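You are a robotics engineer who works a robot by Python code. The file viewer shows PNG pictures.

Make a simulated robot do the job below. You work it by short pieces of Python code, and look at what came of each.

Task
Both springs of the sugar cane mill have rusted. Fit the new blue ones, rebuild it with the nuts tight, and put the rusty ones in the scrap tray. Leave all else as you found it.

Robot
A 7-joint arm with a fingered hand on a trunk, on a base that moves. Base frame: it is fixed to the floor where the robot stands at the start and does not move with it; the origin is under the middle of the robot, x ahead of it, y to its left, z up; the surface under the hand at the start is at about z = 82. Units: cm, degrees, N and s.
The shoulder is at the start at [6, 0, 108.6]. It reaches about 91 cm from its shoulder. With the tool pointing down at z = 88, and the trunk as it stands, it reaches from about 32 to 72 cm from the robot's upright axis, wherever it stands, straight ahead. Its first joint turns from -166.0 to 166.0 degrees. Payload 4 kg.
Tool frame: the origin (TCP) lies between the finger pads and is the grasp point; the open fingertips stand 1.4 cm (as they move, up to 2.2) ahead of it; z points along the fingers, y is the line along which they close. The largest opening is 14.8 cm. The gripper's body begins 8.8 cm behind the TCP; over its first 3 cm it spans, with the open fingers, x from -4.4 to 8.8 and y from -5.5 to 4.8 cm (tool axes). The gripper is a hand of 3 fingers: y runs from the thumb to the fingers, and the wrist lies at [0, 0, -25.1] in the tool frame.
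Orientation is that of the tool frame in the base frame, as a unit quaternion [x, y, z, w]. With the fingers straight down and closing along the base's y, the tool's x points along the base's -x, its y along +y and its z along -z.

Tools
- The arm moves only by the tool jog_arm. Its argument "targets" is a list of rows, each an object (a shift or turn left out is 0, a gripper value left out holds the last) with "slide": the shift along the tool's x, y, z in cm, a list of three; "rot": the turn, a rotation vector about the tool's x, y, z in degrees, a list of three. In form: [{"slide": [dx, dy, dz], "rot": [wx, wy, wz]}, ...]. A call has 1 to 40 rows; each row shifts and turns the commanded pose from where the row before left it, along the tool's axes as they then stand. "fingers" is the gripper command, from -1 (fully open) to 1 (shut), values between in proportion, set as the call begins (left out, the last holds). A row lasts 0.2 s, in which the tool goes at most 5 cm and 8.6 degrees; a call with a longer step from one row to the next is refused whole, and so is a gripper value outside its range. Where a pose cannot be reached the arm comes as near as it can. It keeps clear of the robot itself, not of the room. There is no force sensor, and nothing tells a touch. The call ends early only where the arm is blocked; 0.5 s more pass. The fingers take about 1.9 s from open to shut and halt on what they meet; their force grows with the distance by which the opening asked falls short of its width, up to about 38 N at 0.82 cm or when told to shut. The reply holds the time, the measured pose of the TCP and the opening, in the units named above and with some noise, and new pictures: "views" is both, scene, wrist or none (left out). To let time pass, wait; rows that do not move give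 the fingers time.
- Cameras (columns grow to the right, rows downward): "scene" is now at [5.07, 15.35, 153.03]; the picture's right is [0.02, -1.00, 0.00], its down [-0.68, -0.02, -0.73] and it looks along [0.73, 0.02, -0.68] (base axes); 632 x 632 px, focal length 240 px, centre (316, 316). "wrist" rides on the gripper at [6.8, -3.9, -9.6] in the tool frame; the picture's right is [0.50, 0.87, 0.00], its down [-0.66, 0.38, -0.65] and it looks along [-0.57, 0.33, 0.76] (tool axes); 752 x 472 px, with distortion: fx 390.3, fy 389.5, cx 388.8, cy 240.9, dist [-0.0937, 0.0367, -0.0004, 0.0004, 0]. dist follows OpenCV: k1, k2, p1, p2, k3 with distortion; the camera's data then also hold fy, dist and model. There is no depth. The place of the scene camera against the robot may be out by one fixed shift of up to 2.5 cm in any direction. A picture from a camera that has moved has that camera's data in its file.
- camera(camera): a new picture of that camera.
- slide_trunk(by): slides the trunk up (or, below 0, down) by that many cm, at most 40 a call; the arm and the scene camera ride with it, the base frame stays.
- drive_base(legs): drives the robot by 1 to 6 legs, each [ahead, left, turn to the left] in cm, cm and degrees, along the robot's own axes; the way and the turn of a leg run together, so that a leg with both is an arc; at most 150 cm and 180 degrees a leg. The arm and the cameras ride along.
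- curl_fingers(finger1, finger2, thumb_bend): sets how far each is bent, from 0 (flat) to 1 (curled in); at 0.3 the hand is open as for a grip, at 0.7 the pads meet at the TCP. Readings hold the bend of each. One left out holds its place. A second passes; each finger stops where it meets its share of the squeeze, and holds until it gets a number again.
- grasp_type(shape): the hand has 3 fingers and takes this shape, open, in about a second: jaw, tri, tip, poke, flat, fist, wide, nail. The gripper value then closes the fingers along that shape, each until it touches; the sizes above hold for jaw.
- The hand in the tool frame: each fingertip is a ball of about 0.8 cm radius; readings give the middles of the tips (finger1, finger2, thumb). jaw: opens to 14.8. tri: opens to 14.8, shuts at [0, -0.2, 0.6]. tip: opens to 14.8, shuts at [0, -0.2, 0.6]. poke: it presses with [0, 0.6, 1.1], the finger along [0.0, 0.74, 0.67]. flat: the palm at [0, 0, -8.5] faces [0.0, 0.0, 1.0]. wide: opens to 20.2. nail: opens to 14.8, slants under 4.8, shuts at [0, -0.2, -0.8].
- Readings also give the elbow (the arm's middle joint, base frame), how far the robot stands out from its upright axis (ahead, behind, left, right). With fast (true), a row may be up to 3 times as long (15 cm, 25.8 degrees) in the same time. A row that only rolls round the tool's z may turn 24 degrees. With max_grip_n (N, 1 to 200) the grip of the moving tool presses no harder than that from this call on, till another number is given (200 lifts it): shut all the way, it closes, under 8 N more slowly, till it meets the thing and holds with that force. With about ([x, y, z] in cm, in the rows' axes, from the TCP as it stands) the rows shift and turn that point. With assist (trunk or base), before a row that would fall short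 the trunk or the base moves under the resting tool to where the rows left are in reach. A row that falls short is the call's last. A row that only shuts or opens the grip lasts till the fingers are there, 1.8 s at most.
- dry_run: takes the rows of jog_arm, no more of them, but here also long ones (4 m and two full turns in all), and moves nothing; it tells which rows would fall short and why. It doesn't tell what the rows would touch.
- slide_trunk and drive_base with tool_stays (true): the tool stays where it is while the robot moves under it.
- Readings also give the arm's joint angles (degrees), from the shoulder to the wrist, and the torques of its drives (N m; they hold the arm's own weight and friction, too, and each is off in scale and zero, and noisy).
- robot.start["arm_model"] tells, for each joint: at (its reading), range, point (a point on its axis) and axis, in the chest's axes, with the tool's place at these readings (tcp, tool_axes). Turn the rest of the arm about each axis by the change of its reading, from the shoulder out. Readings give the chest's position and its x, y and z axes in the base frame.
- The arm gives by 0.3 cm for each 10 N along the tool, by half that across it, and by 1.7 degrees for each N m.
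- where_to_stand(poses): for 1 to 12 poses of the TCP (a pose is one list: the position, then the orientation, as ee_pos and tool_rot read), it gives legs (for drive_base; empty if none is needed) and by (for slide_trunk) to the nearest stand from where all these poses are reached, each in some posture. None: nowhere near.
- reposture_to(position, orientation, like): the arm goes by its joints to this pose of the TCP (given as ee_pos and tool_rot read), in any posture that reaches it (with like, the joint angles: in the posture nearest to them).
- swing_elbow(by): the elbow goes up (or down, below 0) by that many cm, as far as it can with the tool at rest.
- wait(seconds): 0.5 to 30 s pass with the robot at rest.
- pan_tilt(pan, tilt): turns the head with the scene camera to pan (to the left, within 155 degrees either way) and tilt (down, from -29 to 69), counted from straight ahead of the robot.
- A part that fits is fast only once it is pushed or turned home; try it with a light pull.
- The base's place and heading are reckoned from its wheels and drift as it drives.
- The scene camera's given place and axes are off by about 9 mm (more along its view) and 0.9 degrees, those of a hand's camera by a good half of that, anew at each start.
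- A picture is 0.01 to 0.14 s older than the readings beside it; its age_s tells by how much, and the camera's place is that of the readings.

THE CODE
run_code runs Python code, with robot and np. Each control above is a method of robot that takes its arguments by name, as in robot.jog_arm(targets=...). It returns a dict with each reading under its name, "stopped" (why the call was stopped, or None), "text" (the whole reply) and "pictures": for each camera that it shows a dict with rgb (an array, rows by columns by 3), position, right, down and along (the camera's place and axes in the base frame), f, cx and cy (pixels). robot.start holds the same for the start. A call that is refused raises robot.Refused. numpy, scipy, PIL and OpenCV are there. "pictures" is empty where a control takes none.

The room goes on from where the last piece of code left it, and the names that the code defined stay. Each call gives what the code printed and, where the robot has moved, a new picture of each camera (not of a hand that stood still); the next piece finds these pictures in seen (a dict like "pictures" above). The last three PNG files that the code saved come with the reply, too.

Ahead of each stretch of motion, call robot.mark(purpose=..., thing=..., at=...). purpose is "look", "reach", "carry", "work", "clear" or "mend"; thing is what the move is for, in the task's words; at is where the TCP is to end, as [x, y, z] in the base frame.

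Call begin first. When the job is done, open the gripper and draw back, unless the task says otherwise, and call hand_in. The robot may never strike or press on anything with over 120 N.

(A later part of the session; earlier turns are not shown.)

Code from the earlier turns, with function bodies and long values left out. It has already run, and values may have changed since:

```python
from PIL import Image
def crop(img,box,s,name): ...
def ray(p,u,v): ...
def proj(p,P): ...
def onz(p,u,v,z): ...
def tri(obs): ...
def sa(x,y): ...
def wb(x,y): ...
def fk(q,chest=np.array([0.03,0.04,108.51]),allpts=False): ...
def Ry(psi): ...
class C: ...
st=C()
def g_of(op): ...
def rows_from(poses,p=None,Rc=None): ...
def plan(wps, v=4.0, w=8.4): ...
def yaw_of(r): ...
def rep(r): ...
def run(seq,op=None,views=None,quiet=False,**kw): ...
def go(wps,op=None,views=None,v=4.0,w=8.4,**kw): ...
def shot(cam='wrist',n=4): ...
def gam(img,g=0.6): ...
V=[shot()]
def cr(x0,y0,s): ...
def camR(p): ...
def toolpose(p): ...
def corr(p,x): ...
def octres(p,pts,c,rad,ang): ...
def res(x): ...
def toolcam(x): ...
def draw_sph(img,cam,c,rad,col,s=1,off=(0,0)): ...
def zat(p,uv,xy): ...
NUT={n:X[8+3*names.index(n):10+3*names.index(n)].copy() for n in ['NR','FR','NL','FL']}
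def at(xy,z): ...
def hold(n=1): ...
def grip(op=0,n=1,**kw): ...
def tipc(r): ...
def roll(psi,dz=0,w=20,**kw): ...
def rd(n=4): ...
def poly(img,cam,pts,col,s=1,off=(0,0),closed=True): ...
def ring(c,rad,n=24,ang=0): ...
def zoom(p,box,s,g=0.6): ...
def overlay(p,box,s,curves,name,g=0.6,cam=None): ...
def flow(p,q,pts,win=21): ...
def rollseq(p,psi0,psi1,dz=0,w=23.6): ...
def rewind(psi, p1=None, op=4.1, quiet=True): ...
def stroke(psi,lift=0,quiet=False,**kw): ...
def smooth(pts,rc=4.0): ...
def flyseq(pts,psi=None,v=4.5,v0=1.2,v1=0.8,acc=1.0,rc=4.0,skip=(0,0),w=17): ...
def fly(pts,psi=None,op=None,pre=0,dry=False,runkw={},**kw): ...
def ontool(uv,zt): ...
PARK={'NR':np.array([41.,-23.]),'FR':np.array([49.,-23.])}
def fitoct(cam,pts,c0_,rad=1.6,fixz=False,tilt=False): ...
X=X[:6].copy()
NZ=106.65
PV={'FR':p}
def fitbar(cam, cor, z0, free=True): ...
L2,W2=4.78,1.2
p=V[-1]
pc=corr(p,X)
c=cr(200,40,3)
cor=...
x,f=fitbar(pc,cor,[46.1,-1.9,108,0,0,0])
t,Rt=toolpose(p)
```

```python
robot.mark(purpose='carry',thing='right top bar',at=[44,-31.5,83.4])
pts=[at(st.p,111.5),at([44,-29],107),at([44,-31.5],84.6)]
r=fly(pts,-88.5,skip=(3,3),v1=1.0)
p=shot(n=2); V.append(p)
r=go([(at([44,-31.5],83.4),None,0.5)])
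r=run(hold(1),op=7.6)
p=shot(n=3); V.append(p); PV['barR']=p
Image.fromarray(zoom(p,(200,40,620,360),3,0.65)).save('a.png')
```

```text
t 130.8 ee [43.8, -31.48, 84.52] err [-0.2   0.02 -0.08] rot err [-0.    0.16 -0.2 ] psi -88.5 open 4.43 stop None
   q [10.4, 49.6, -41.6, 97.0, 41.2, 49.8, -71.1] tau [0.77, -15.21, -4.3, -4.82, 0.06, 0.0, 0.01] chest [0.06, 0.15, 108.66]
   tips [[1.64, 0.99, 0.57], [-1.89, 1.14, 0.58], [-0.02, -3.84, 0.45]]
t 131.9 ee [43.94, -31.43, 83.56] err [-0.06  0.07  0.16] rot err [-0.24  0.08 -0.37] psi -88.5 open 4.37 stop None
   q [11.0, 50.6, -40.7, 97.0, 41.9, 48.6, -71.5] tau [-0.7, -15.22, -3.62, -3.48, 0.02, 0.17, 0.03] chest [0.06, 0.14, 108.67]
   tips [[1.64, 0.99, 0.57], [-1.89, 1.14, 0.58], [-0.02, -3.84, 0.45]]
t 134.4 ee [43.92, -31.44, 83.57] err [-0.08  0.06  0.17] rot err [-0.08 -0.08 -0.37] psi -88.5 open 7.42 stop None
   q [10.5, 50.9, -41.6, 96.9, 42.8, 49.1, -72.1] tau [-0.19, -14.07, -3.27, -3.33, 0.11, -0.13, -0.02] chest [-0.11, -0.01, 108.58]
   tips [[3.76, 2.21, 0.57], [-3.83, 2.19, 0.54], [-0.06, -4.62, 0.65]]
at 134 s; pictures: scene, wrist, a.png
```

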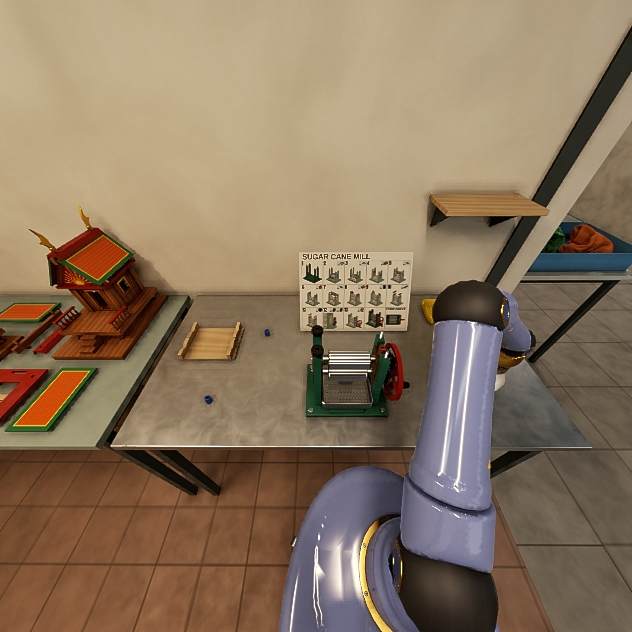

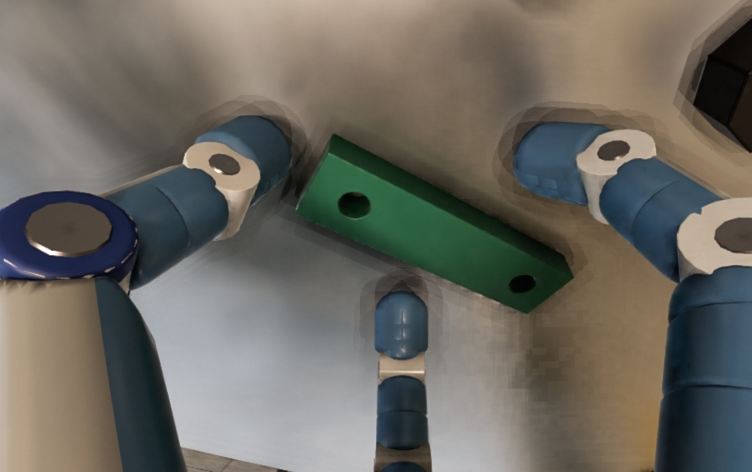

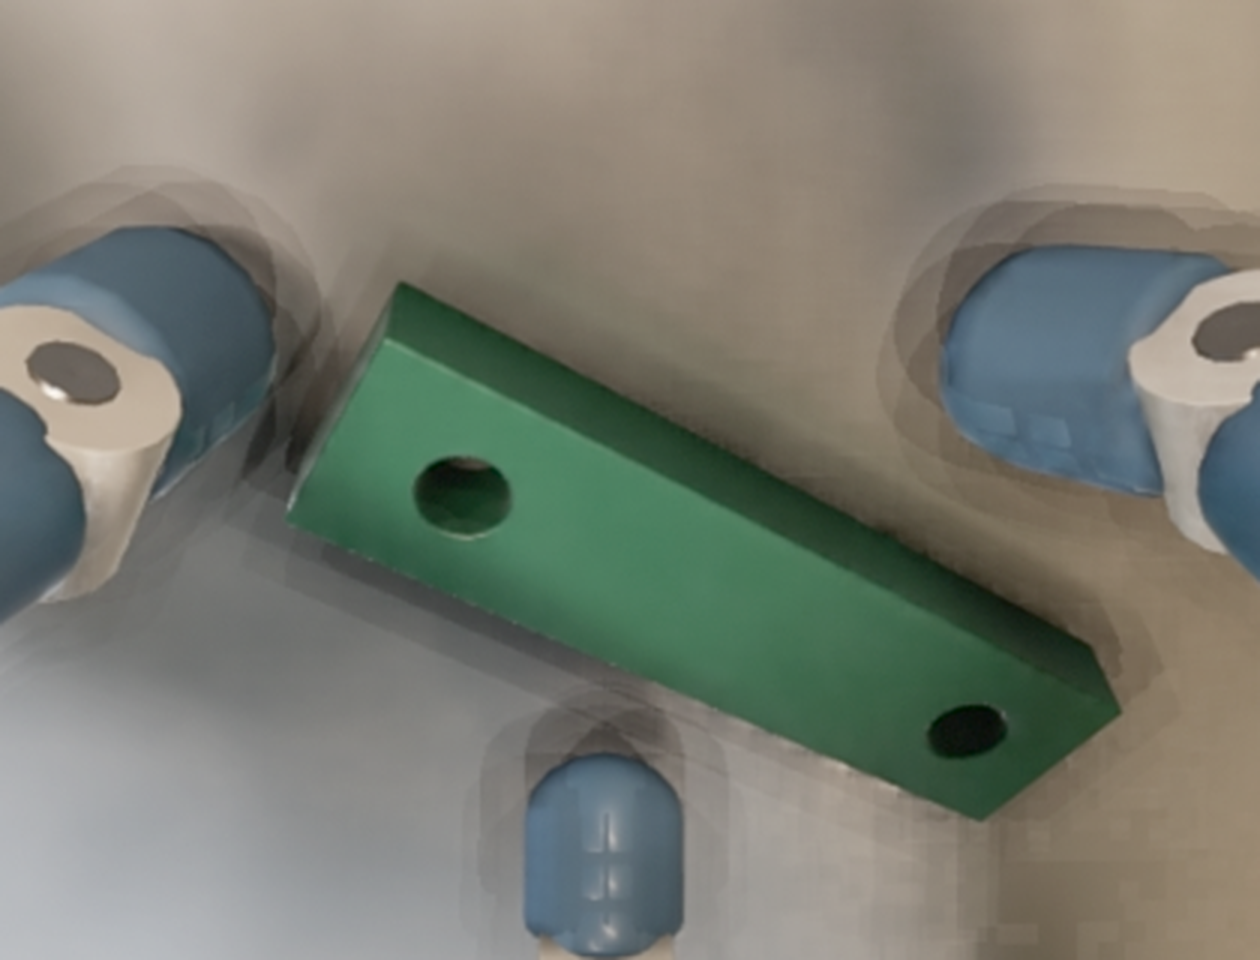

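```python
p=V[-1]; pc=corr(p,X); c=cr(200,40,3)
cor=[((-L2,W2,0),c(385,337)),((-L2,-W2,0),c(286,520)),((L2,W2,0),c(1122,713)),((L2,-W2,0),c(983,822)),((-L2,W2,-1),c(400,282)),((L2,W2,-1),c(1089,646)),((-3.4,0,0),c(463,498)),((3.4,0,0),c(967,731))]
x,f=fitbar(pc,cor,[45,-31,83,0,0,0]); print(x,f); BARR=x.copy(); print(toolpose(p)[0])
robot.mark(purpose='reach',thing='near left nut',at=list(at(NUT['NL'],106.65)))
pts=[at([44,-31.5],95),at([44,-20],112),at(NUT['NL'],112),at(NUT['NL'],109.3)]
fly(pts,-246.6,skip=(4,2),dry=True)
r=fly(pts,-246.6,skip=(4,2),op=None,runkw=dict(max_grip_n=200))
print(r['elbow'],[l for l in r['text'].split('\n') if 'allow' in l])
p=shot(); V.append(p)
overlay(p,(270,100,570,340),4,[ring(at(NUT['NL'],NZ),1.6,8,0.4)],'a.png')
```

```text
[ 45.49 -31.55  83.43   0.01  -0.23   1.05] [ 0.92 -0.34 -0.65  0.62 -0.12 -1.15 -1.2  -0.62 -0.42  1.08  1.29  1.88 -0.27 -1.17  0.39 -0.28 -0.    0.02]
[ 43.92 -31.57  83.58]
every row is in reach
fingertips at the last pose, as now bent (base frame): [[42.4, 11.1, 108.7], [39.4, 18.1, 108.7], [47.1, 17.3, 108.7]]
t 138.4 ee [42.9, 15.52, 109.33] err [-0.04  0.08  0.03] rot err [-0.25  0.03 -0.14] psi -246.6 open 7.65 stop None
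   q [-82.7, 56.0, -106.3, 101.0, 53.1, 96.9, 131.0] tau [-0.01, -11.25, -6.55, -3.63, 0.03, -0.07, -0.03] chest [-0.03, 0.08, 108.65]
   tips [[4.04, 2.25, 0.59], [-3.92, 2.25, 0.65], [-0.03, -4.76, 0.5]]
[13.12, 26.38, 128.12] ["joints allow a turn about the tool's z of: [50.0, -340.0]"]
at 138 s; pictures: scene, wrist, a.png
```

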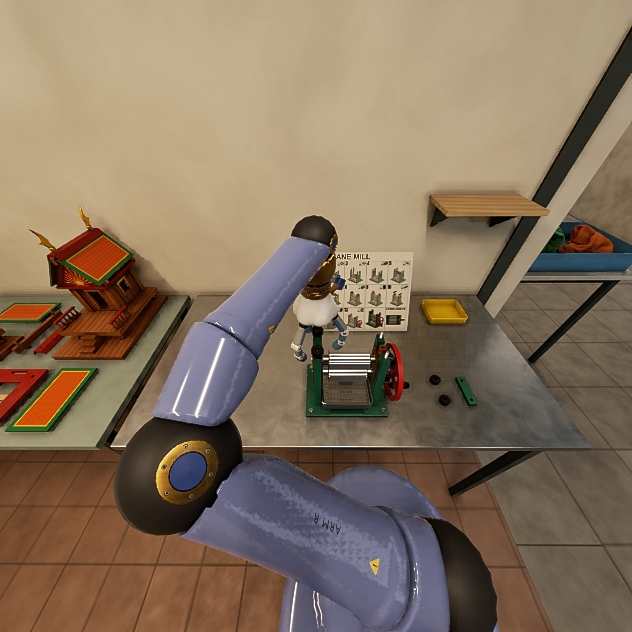

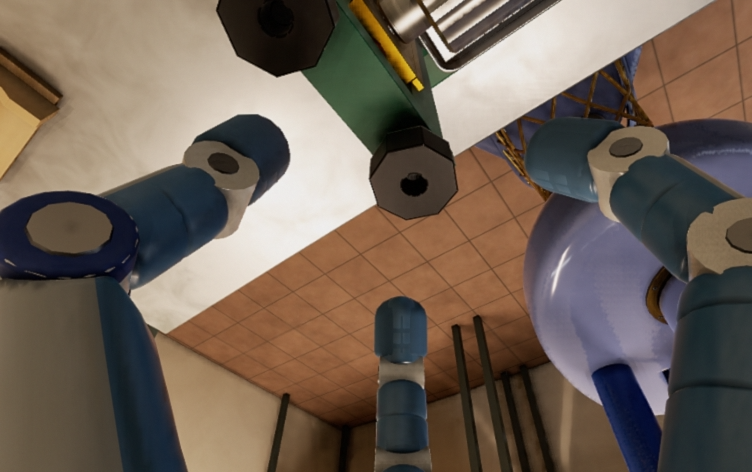

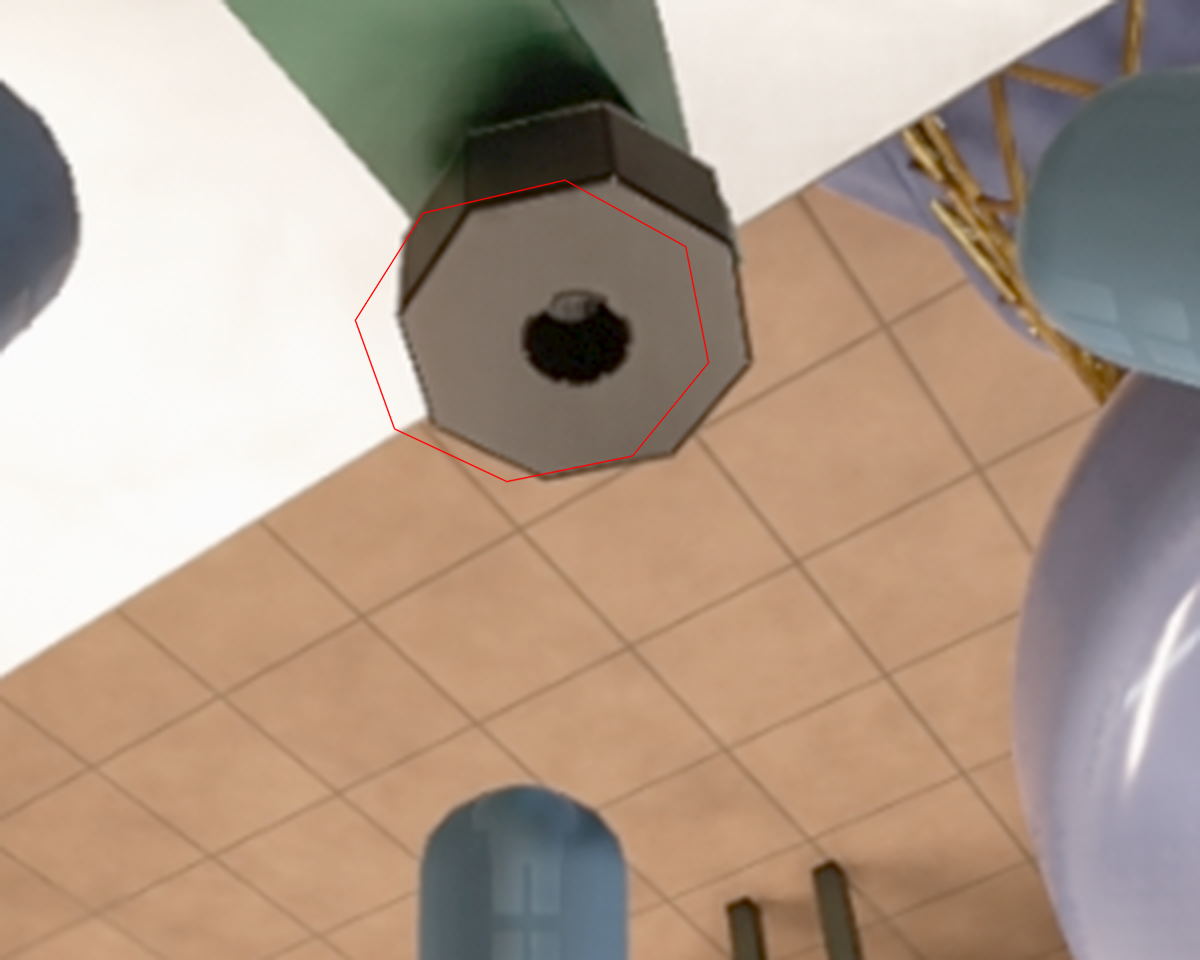

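```python
p=V[-1]; pc=corr(p,X); c=cr(270,100,4)
pts=[c(*q) for q in [(615,175),(730,243),(751,361),(675,453),(548,479),(432,424),(401,312),(470,207)]]
x,e=fitoct(pc,pts,(42.7,15.3,106.7)); print(x,e,'tool',toolpose(p)[0]); print(fitoct(pc,pts,(42.7,15.3,106.7),fixz=True))
print('FL',onz(pc,275.5,19,x[2]), fitoct(pc,[(277.5,76),(316,65.5),(335,28),(236,52),(216.5,9)],(49.5,15.2,106.7)))
```

```text
[ 42.75  15.09 106.67  44.85   0.     0.  ] 0.38754970785425136 tool [ 42.89  15.45 109.22]
(array([ 42.76,  15.08, 106.7 ,  -0.15,   0.  ,   0.  ]), np.float64(0.39450184068632294))
FL [ 49.45  15.11 106.67] (array([ 49.46,  15.02, 106.79,  43.56,   0.  ,   0.  ]), np.float64(0.8769493805728478))
at 138 s; pictures: none, as the robot has not moved
```

```python
NUT['NL']=np.array([42.78,15.1]); NUT['FL']=np.array([49.5,15.07])
r=go([(at(NUT['NL'],108.6),-268),(at(NUT['NL'],106.65),-277.6,0.9)],op=4.3,quiet=True)
seq=rollseq(st.p,st.psi,89.9)
print(robot.dry_run(targets=rows_from([(q,Ry(ps)) for q,ps in seq]))['text'])
robot.mark(purpose='work',thing='near left nut',at=list(st.p))
r=stroke(89.9,max_grip_n=200); print(r['elbow'])
```

```text
every row is in reach
fingertips at the last pose, as now bent (base frame): [[41.2, 12.6, 106.1], [41.3, 17.6, 106.1], [45.6, 15.1, 106.1]]
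t 144.7 ee [43.15, 16.05, 106.46] err [ 0.37  0.95 -0.19] rot err [ 0.32 -0.81  0.91] psi 89.9 open 2.14 stop None
   q [-59.1, 11.2, -40.8, 105.0, 8.1, 65.7, -165.0] tau [6.4, -10.62, -7.24, -1.65, -3.85, 4.5, 0.07] chest [0.31, 0.25, 108.56]
   tips [[0.87, -1.81, -0.68], [0.34, 2.16, -0.06], [-0.06, -1.23, 0.21]]
[12.65, 6.69, 141.09]
at 145 s; pictures: scene, wrist
```

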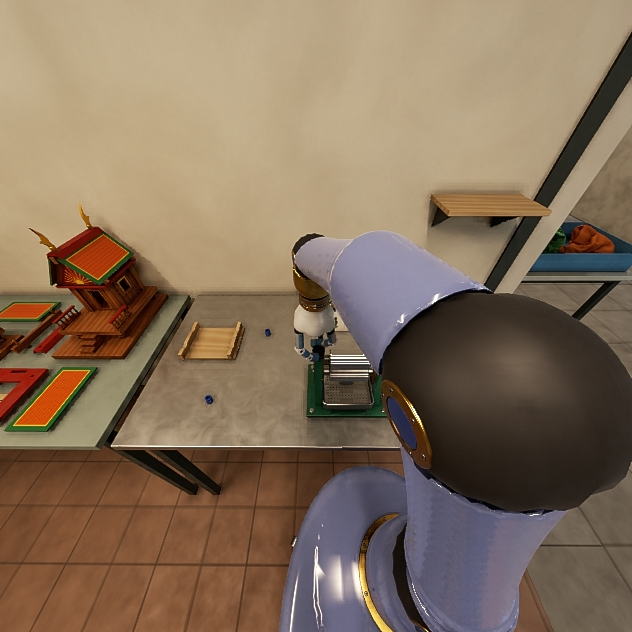

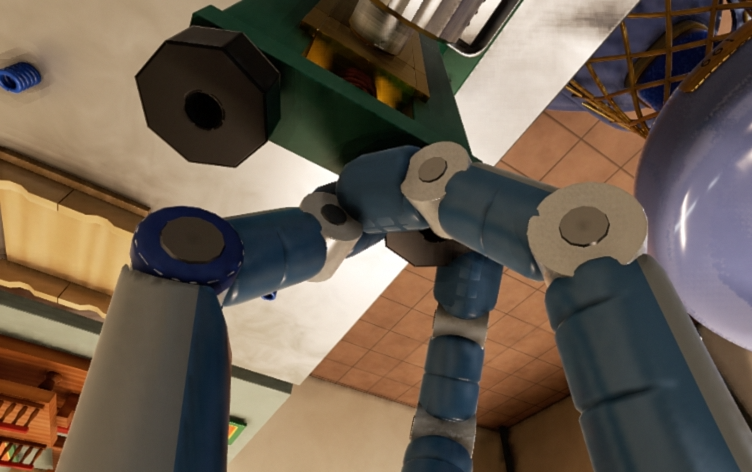

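```python
robot.mark(purpose='mend',thing='near left nut',at=list(st.p))
r=run(hold(2),op=4.6)
p=shot(n=2); V.append(p)
overlay(p,(120,10,500,300),3.5,[ring(at(NUT[n],NZ),1.6,8,0) for n in ('NL','FL')],'a.png')
```

```text
t 146.6 ee [42.72, 15.06, 106.66] err [-0.06 -0.04  0.01] rot err [ 0.16 -0.    0.02] psi 89.9 open 4.69 stop None
   q [-59.0, 10.8, -41.2, 105.2, 7.8, 66.7, -164.8] tau [0.05, -8.05, -1.12, -6.15, -0.01, 0.0, 0.03] chest [-0.0, 0.02, 108.49]
   tips [[2.66, 1.52, 0.6], [-2.67, 1.56, 0.64], [0.03, -3.1, 0.67]]
at 147 s; pictures: scene, wrist, a.png
```

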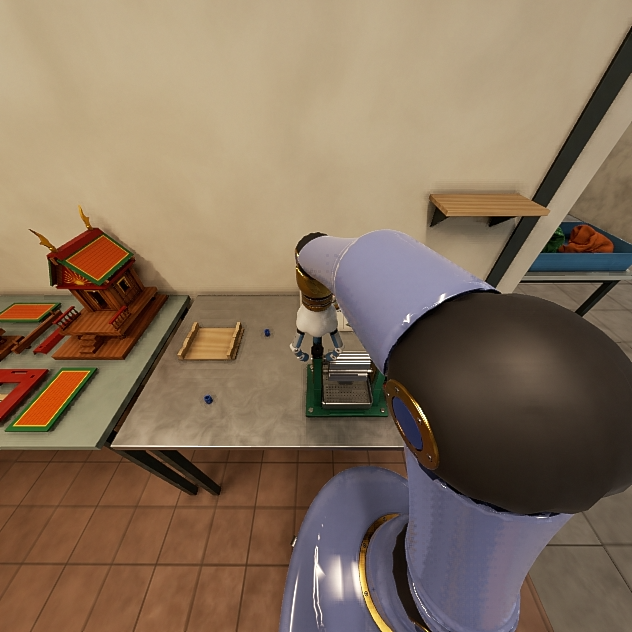

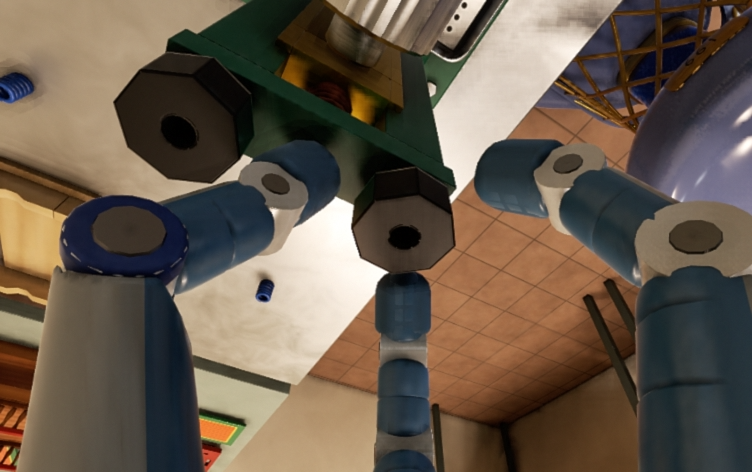

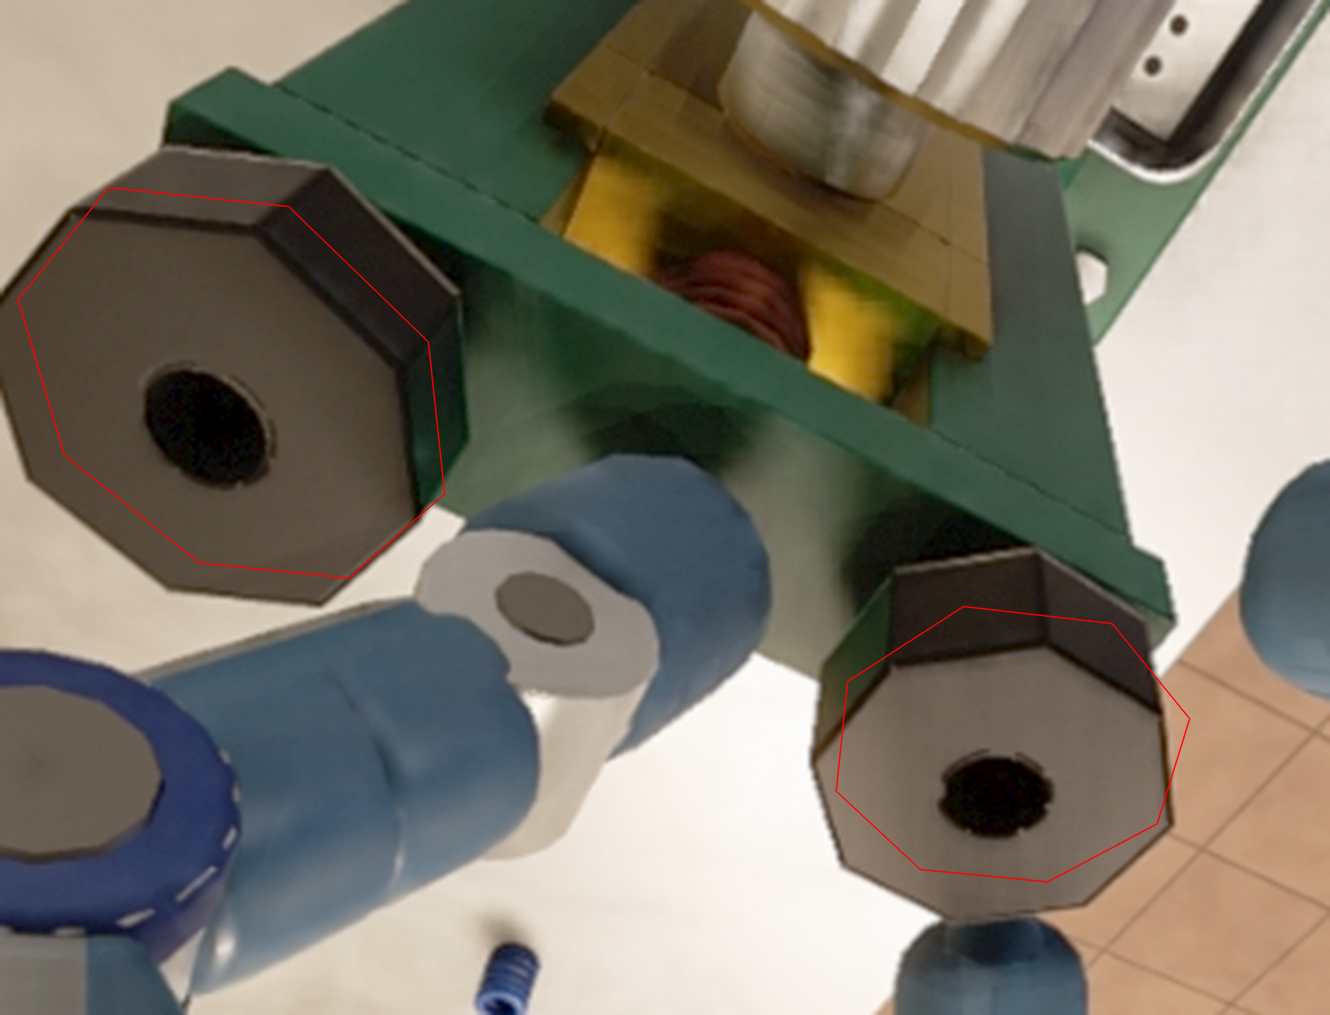

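```python
robot.mark(purpose='work',thing='near left nut',at=list(st.p))
tmp=[]
for k in (1,2,3):
    r=rewind(-280,at(NUT['NL'],106.65+0.125*k),op=4.2)
    tmp.append(shot(n=1))
    r=stroke(88,lift=0.05 if k<3 else 0.3,max_grip_n=10 if k<3 else 7)
    tmp.append(shot(n=1))
    if np.abs(np.array(r['ee_pos'])-st.p).max()>0.45: break
Image.fromarray(np.vstack([np.hstack([zoom(q,(340,150,480,290),3,0.5) for q in tmp[j::2]]) for j in (0,1)])).save('a.png')
V.append(tmp[-1])
r=go([(st.p+[0,0,0.6],None,0.3)])
p=shot(n=2); V.append(p)
print(flow(V[-2],V[-1],[(405,233),(430,266),(180,125),(330,95)]))
```

```text
t 155.8 ee [42.71, 15.13, 106.73] err [-0.07  0.03 -0.09] rot err [ 0.08 -0.08  0.06] psi 88.0 open 2.63 stop None
   q [-57.3, 10.5, -39.2, 104.9, 7.2, 66.9, -162.4] tau [-0.08, -8.59, -0.9, -5.63, -0.18, -0.18, -0.03] chest [-0.01, 0.01, 108.54]
   tips [[1.79, 0.97, 0.43], [-1.84, 1.1, 0.56], [0.03, -2.03, 0.61]]
t 165.2 ee [42.65, 15.21, 107.05] err [-0.13  0.11  0.1 ] rot err [0.09 0.24 0.38] psi 88.0 open 2.64 stop None
   q [-57.9, 10.8, -40.1, 104.4, 7.7, 67.6, -163.1] tau [0.55, -7.87, -2.17, -5.78, -0.54, -0.01, 0.02] chest [-0.01, 0.04, 108.51]
   tips [[1.84, 0.95, 0.5], [-1.67, 0.99, 0.63], [0.01, -2.07, 0.51]]
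t 175.0 ee [42.82, 15.23, 107.43] err [0.04 0.13 0.11] rot err [ 0.24 -0.25  0.38] psi 88.0 open 2.55 stop None
   q [-58.3, 10.2, -40.4, 104.3, 7.3, 67.7, -162.8] tau [0.49, -8.74, -1.47, -5.27, -0.38, 0.46, 0.02] chest [0.03, 0.04, 108.53]
   tips [[1.99, 0.98, 0.55], [-1.74, 1.1, 0.54], [-0.05, -2.09, 0.6]]
t 175.8 ee [42.76, 15.07, 107.87] err [-0.02 -0.03 -0.05] rot err [ 0.24 -0.09 -0.11] psi 88.0 open 2.57 stop None
   q [-58.3, 10.0, -40.5, 103.6, 7.1, 68.7, -162.2] tau [-0.18, -7.65, -0.96, -6.43, 0.04, -0.02, 0.03] chest [-0.0, 0.01, 108.53]
   tips [[1.99, 0.98, 0.55], [-1.73, 1.03, 0.5], [-0.05, -2.09, 0.6]]
[[ 0.23  0.33]
 [-0.48  1.2 ]
 [ 7.33 -4.8 ]
 [ 1.09 -3.17]]
at 176 s; pictures: scene, wrist, a.png
```

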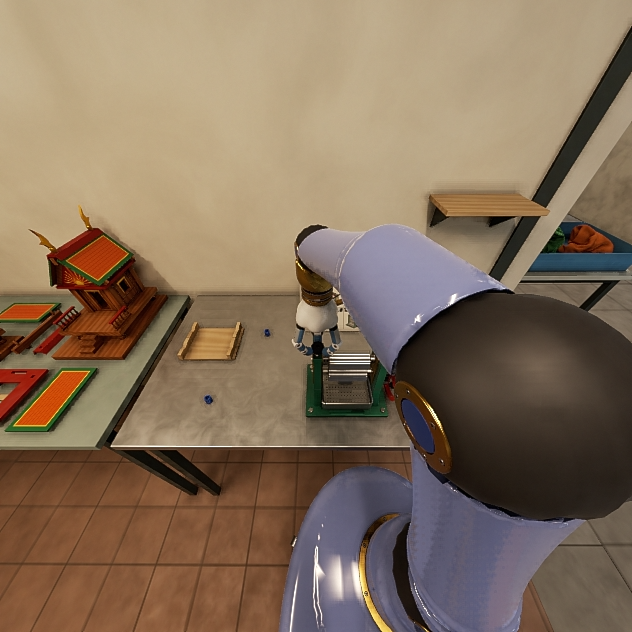

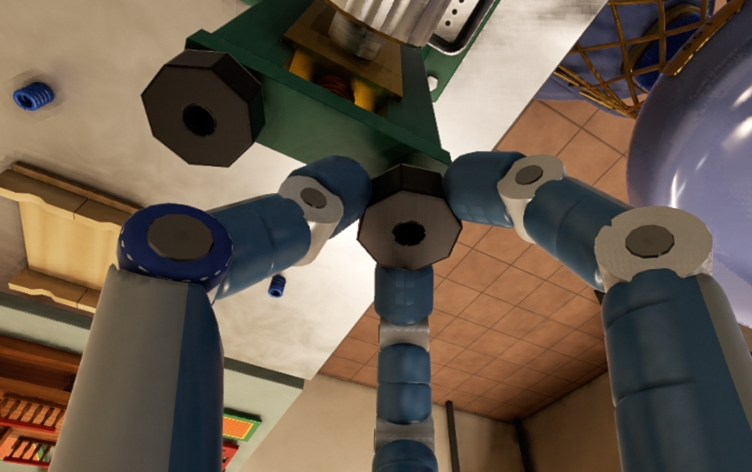

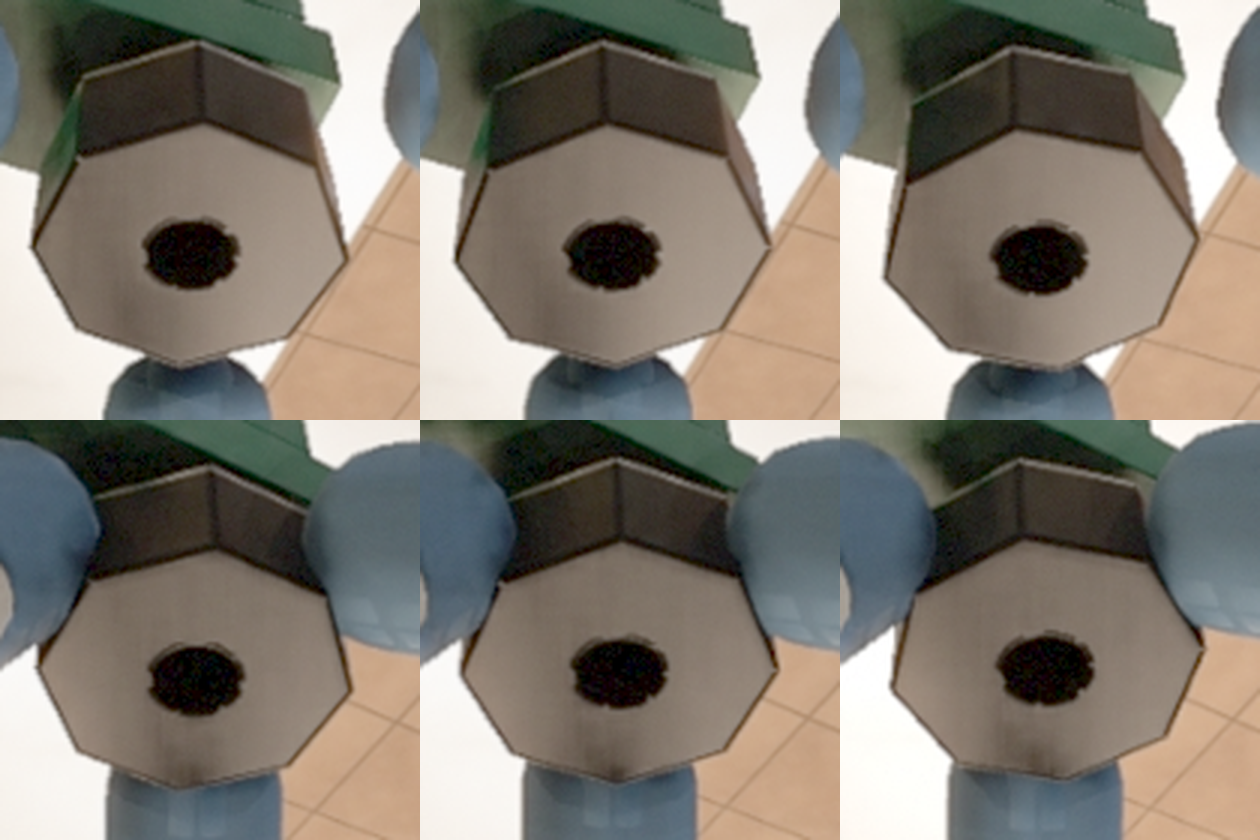

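```python
PARK['NL']=np.array([42.,28.5]); PARK['FL']=np.array([49.5,28.5])
def park_nut(n,label,psi):
    robot.mark(purpose='carry',thing=label,at=list(at(PARK[n],84)))
    s=np.sign(PARK[n][1]-NUT[n][1])
    seq=flyseq([at(NUT[n],111.5),at(PARK[n],108),at(PARK[n],84.8)],psi,skip=(3,3),v1=0.9)
    seq+=[(at(PARK[n],84.35),psi),(at(PARK[n],84.05),psi)]
    r=run(seq,fast=True); print(r['elbow'])
    p=shot(n=1); V.append(p)
    robot.mark(purpose='clear',thing=label,at=list(at(PARK[n],90)))
    r=run(hold(1),op=4.4,quiet=True)
    p=shot(n=3); V.append(p); PV[n]=p
park_nut('NL','near left nut',-90)
Image.fromarray(zoom(PV['NL'],(300,120,520,320),4,0.5)).save('b.png')
robot.mark(purpose='reach',thing='far left nut',at=list(at(NUT['FL'],106.65)))
r=fly([at(PARK['NL'],110),at(NUT['FL'],112.5),at(NUT['FL'],109.3)],-262,skip=(4,2))
print(r['elbow'],[l for l in r['text'].split('\n') if 'allow' in l])
p=shot(); V.append(p)
overlay(p,(270,100,570,340),4,[ring(at(NUT['FL'],NZ),1.6,8,0.0)],'a.png')
```

```text
t 179.6 ee [42.01, 28.69, 83.94] err [ 0.01  0.19 -0.11] rot err [ 0.16 -0.16  0.16] psi -90 open 2.65 stop None
   q [-77.3, 52.4, -53.4, 105.2, 54.1, 52.0, -2.4] tau [0.04, -14.37, -5.14, -3.43, 0.02, -0.03, 0.0] chest [-0.0, 0.02, 108.49]
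   tips [[1.99, 0.98, 0.55], [-1.83, 1.04, 0.54], [-0.03, -2.02, 0.56]]
[15.14, 26.53, 127.52]
t 184.0 ee [49.35, 15.14, 109.21] err [-0.15  0.07 -0.09] rot err [-0.15 -0.17  0.03] psi -262.0 open 4.25 stop None
   q [-69.6, 57.0, -99.1, 87.8, 56.9, 98.7, 148.7] tau [-0.22, -12.44, -6.73, -3.27, -0.07, -0.11, -0.03] chest [-0.0, 0.02, 108.5]
   tips [[2.57, 1.54, 0.55], [-2.53, 1.42, 0.6], [-0.01, -2.96, 0.58]]
[18.93, 24.96, 127.37] ["joints allow a turn about the tool's z of: [30.0, -360.0]"]
at 184 s; pictures: scene, wrist, b.png, a.png
```

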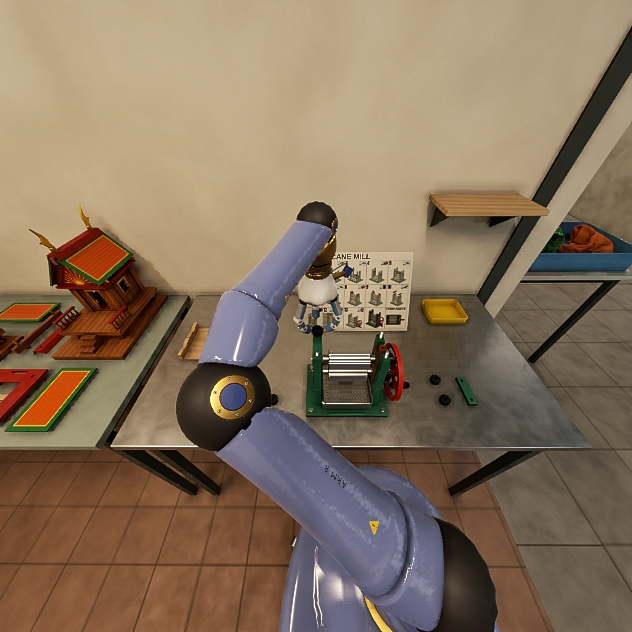

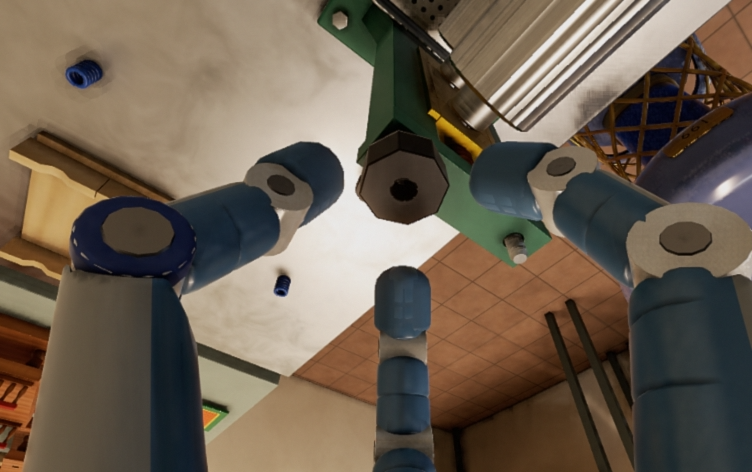

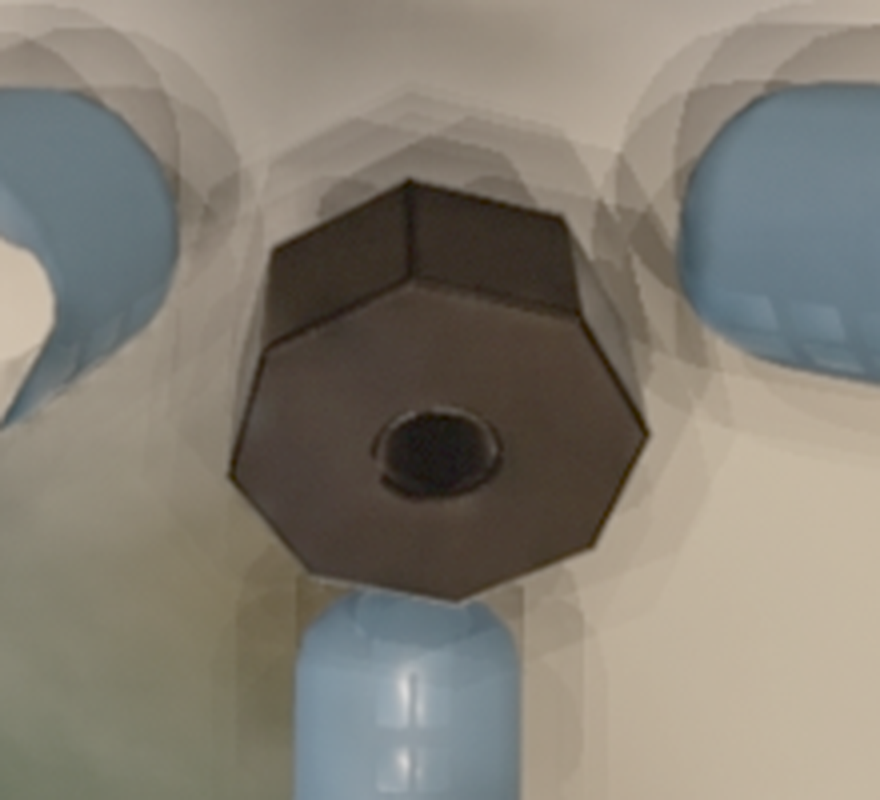

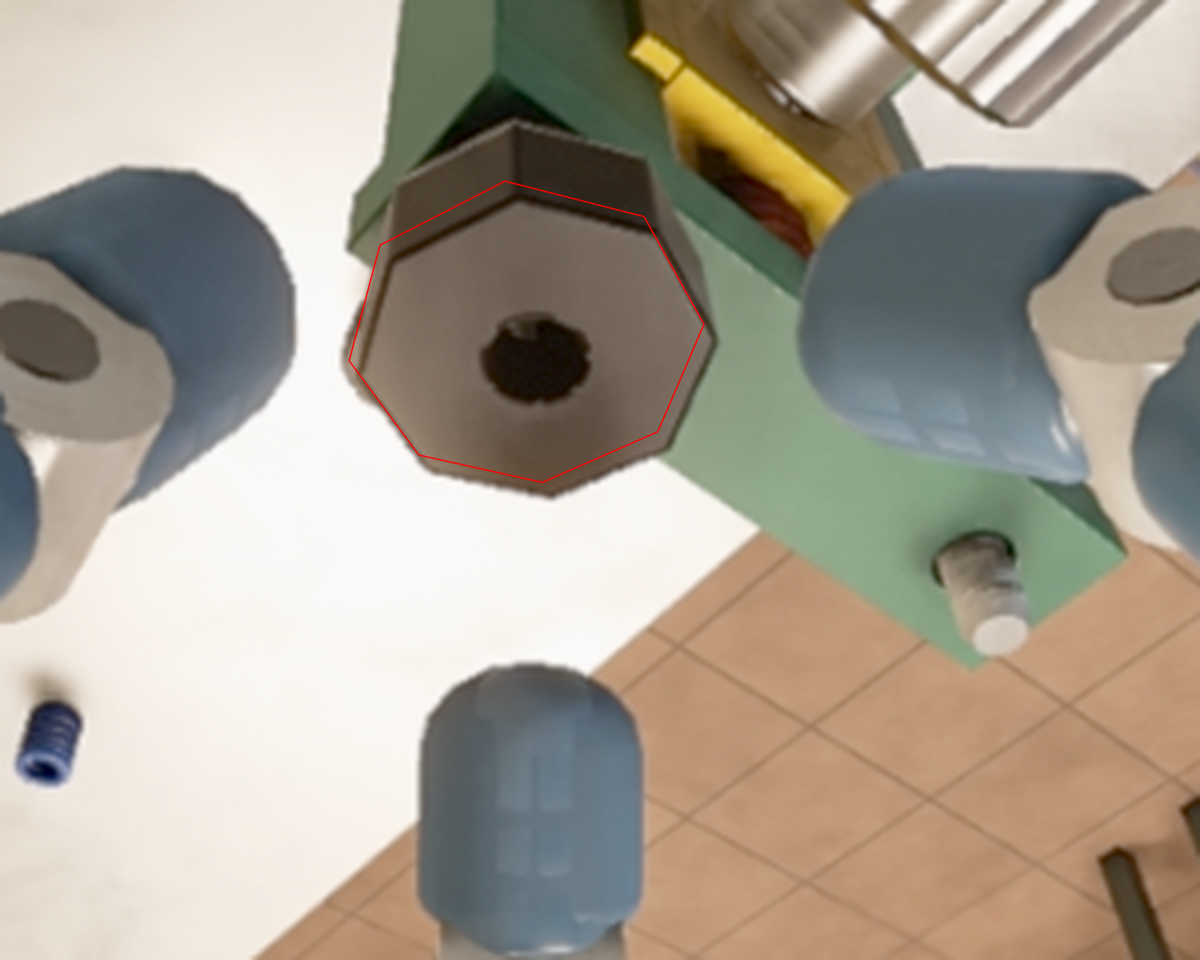

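```python
c=cr(300,120,4)
x,e=fitoct(corr(PV['NL'],X),[c(*q) for q in [(411,276),(579,314),(649,433),(595,547),(457,602),(309,572),(231,476),(265,351)]],(42,28.5,84.2)); print(x,e); PARK['NL']=x[:2].copy()
NUT['FL']=np.array([49.45,15.07])
r=go([(at(NUT['FL'],106.65),-277.6,0.9)],quiet=True)
tmp=[shot(n=1)]
robot.mark(purpose='work',thing='far left nut',at=list(st.p))
r=stroke(-255.6,max_grip_n=16)
tmp.append(shot(n=1))
Image.fromarray(np.hstack([zoom(q,(320,140,500,300),4,0.5) for q in tmp])).save('a.png')
```

```text
[42.01 28.81 84.2  -7.14  0.    0.  ] 0.3991967622979289
t 187.5 ee [49.32, 15.09, 106.6] err [-0.13  0.02 -0.05] rot err [-0.16 -0.02 -0.18] psi -255.6 open 2.59 stop None
   q [-70.5, 58.6, -97.5, 91.3, 58.1, 95.5, 141.3] tau [-0.44, -13.66, -7.65, -3.87, 0.09, 0.41, -0.03] chest [0.06, 0.03, 108.65]
   tips [[1.76, 1.08, 0.59], [-1.79, 0.95, 0.49], [0.01, -2.1, 0.59]]
at 188 s; pictures: scene, wrist, a.png
```

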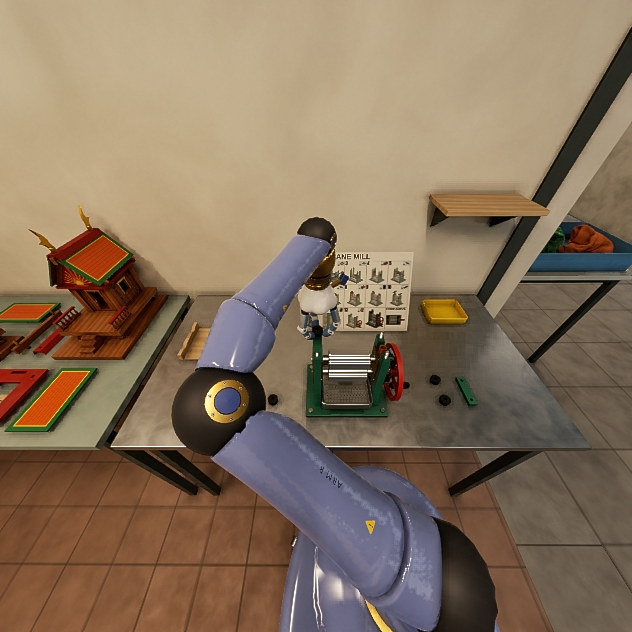

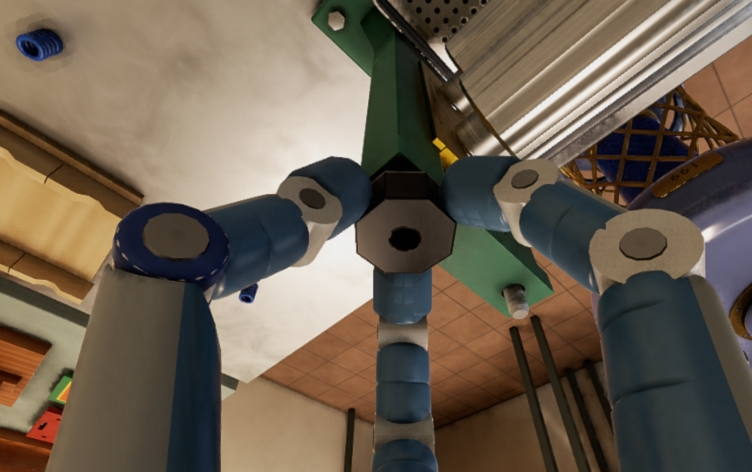

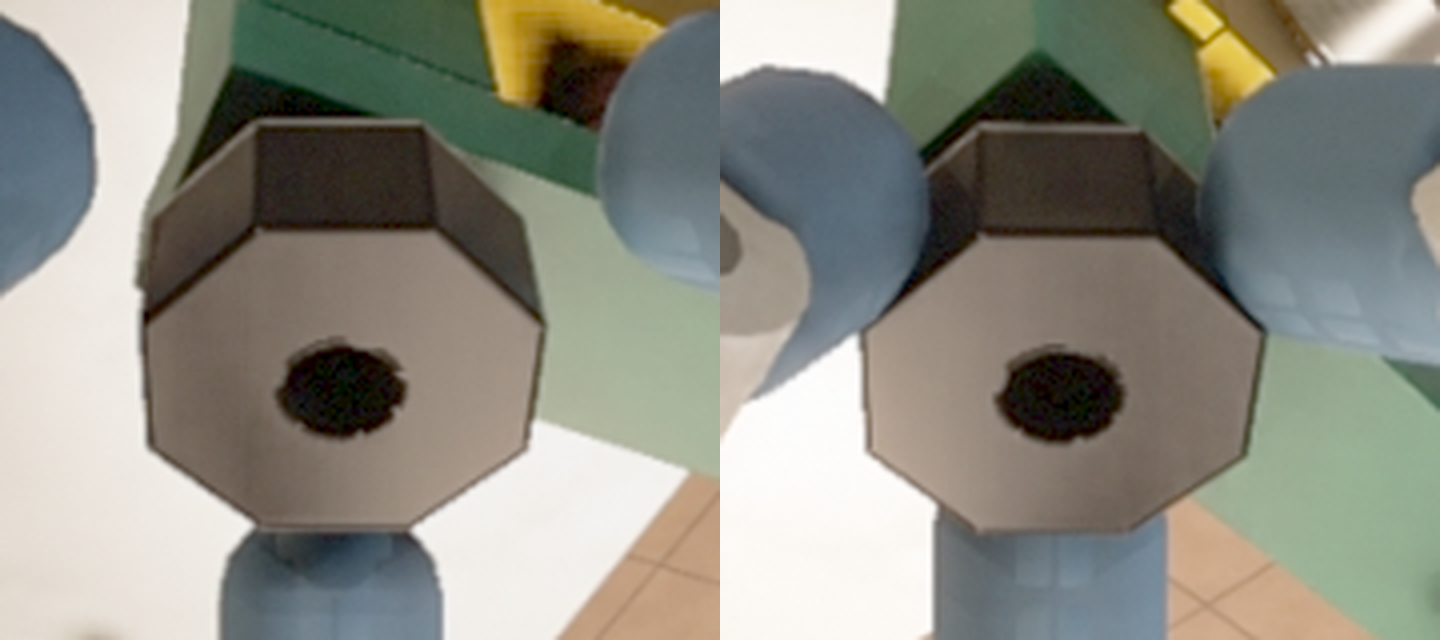

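```python
r=roll(85,w=23.6,op=0,max_grip_n=10)
for k in (1,2,3):
    r=rewind(-281,at(NUT['FL'],106.65+0.125*k),op=4.2)
    r=stroke(85,lift=0.05 if k<3 else 0.3,max_grip_n=10 if k<3 else 7)
    if np.abs(np.array(r['ee_pos'])-st.p).max()>0.45: break
V.append(shot(n=2))
r=go([(st.p+[0,0,0.6],None,0.3)])
p=shot(n=2); V.append(p)
print(flow(V[-2],V[-1],[(405,233),(430,266),(560,270),(330,30)]))
```

```text
t 191.1 ee [49.46, 15.12, 106.69] err [0.01 0.05 0.04] rot err [-0.23  0.25  0.38] psi 85.0 open 2.65 stop None
   q [-41.2, 20.7, -28.4, 90.9, 10.0, 71.2, -164.3] tau [-0.47, -12.5, -0.56, -7.34, 0.42, -0.14, 0.04] chest [0.11, -0.02, 108.6]
   tips [[1.76, 1.08, 0.59], [-1.79, 0.95, 0.49], [0.01, -2.1, 0.59]]
t 201.1 ee [49.49, 15.06, 106.93] err [ 0.04 -0.01  0.11] rot err [-0.01 -0.16  0.13] psi 85.0 open 2.7 stop None
   q [-41.6, 20.5, -29.0, 90.9, 10.3, 71.2, -164.3] tau [0.18, -11.12, -1.02, -6.05, 0.26, -0.09, -0.04] chest [0.09, -0.02, 108.62]
   tips [[1.69, 1.05, 0.54], [-1.76, 0.98, 0.6], [-0.03, -2.1, 0.53]]
t 211.8 ee [49.33, 15.15, 107.0] err [-0.12  0.08  0.05] rot err [-0.08  0.08 -0.19] psi 85.0 open 2.49 stop None
   q [-42.6, 20.9, -30.5, 90.5, 10.9, 71.8, -164.5] tau [-0.16, -10.95, -1.34, -5.41, 0.01, -0.1, 0.04] chest [0.07, -0.02, 108.61]
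   tips [[1.81, 1.01, 0.63], [-1.8, 1.02, 0.61], [0.02, -2.12, 0.63]]
t 221.2 ee [49.38, 15.09, 107.46] err [-0.07  0.02  0.13] rot err [-0.16  0.01  0.22] psi 85.0 open 2.59 stop None
   q [-41.9, 20.6, -29.5, 90.0, 10.4, 72.2, -164.5] tau [-0.55, -11.32, -1.23, -6.69, 0.18, -0.21, 0.05] chest [-0.0, 0.03, 108.54]
   tips [[1.71, 1.1, 0.56], [-1.9, 1.06, 0.69], [0.03, -1.99, 0.59]]
t 222.1 ee [49.37, 15.04, 107.98] err [-0.08 -0.03  0.06] rot err [-0.15  0.17  0.06] psi 85.0 open 2.59 stop None
   q [-41.9, 20.2, -29.5, 89.6, 10.2, 73.0, -164.1] tau [0.46, -11.13, -1.4, -6.42, 0.0, 0.02, -0.01] chest [-0.0, 0.03, 108.54]
   tips [[1.71, 1.1, 0.56], [-1.9, 1.06, 0.69], [0.03, -1.99, 0.59]]
[[-0.51  0.28]
 [-0.13  0.04]
 [-9.01 -7.93]
 [-0.25 -1.13]]
at 222 s; pictures: scene, wrist
```

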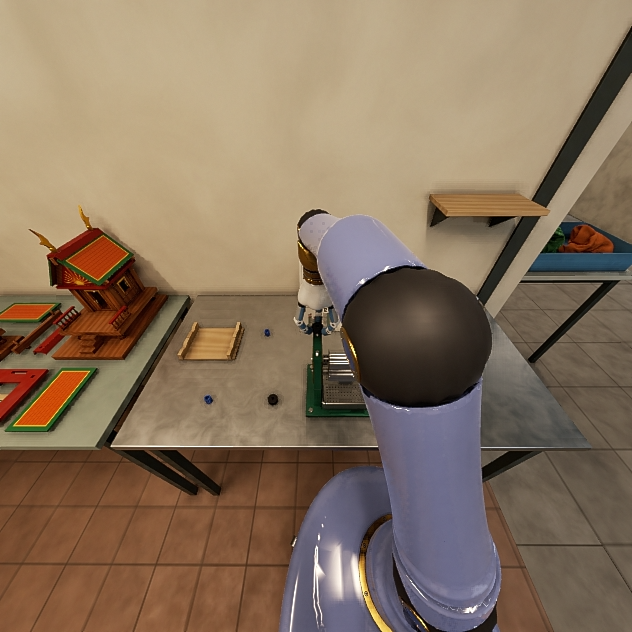

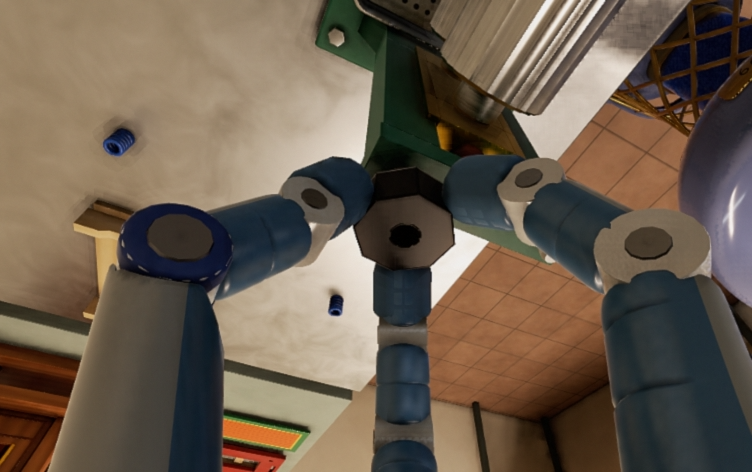

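```python
park_nut('FL','far left nut',-70)
Image.fromarray(zoom(PV['FL'],(130,0,500,300),3.5,0.5)).save('b.png')
robot.mark(purpose='reach',thing='left top bar',at=[45.05,15.08,104.65])
r=fly([at(PARK['FL'],92)],-75,v1=4,op=None,runkw=dict(quiet=True)) if False else None
seq=flyseq([at(PARK['FL'],109),at([45.05,15.08],111),at([45.05,15.08],107.9)],-90.3,skip=(4,2))
r=run(seq[:3],quiet=True) if False else None
r=run(seq)
p=shot(); V.append(p)
Image.fromarray(zoom(p,(200,20,620,340),3,0.65)).save('a.png')
```

```text
t 225.5 ee [49.48, 28.51, 84.05] err [-0.02  0.01  0.  ] rot err [-0.07 -0.09  0.11] psi -70 open 2.64 stop None
   q [-63.5, 55.9, -46.7, 89.6, 46.7, 55.6, -18.3] tau [0.28, -15.99, -4.64, -3.8, 0.03, -0.01, -0.03] chest [0.06, -0.07, 108.49]
   tips [[1.81, 0.97, 0.57], [-1.93, 0.96, 0.47], [0.03, -1.99, 0.59]]
[21.11, 25.09, 125.26]
t 229.4 ee [44.89, 15.11, 107.87] err [-0.16  0.03 -0.03] rot err [-0.24  0.24  0.14] psi -90.3 open 4.37 stop None
   q [-76.6, 25.8, -72.6, 98.9, 25.4, 74.7, -1.2] tau [-0.29, -8.27, -3.67, -5.79, -0.05, 0.01, 0.06] chest [0.02, 0.05, 108.63]
   tips [[2.59, 1.51, 0.55], [-2.67, 1.46, 0.6], [-0.05, -2.99, 0.62]]
at 229 s; pictures: scene, wrist, b.png, a.png
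```

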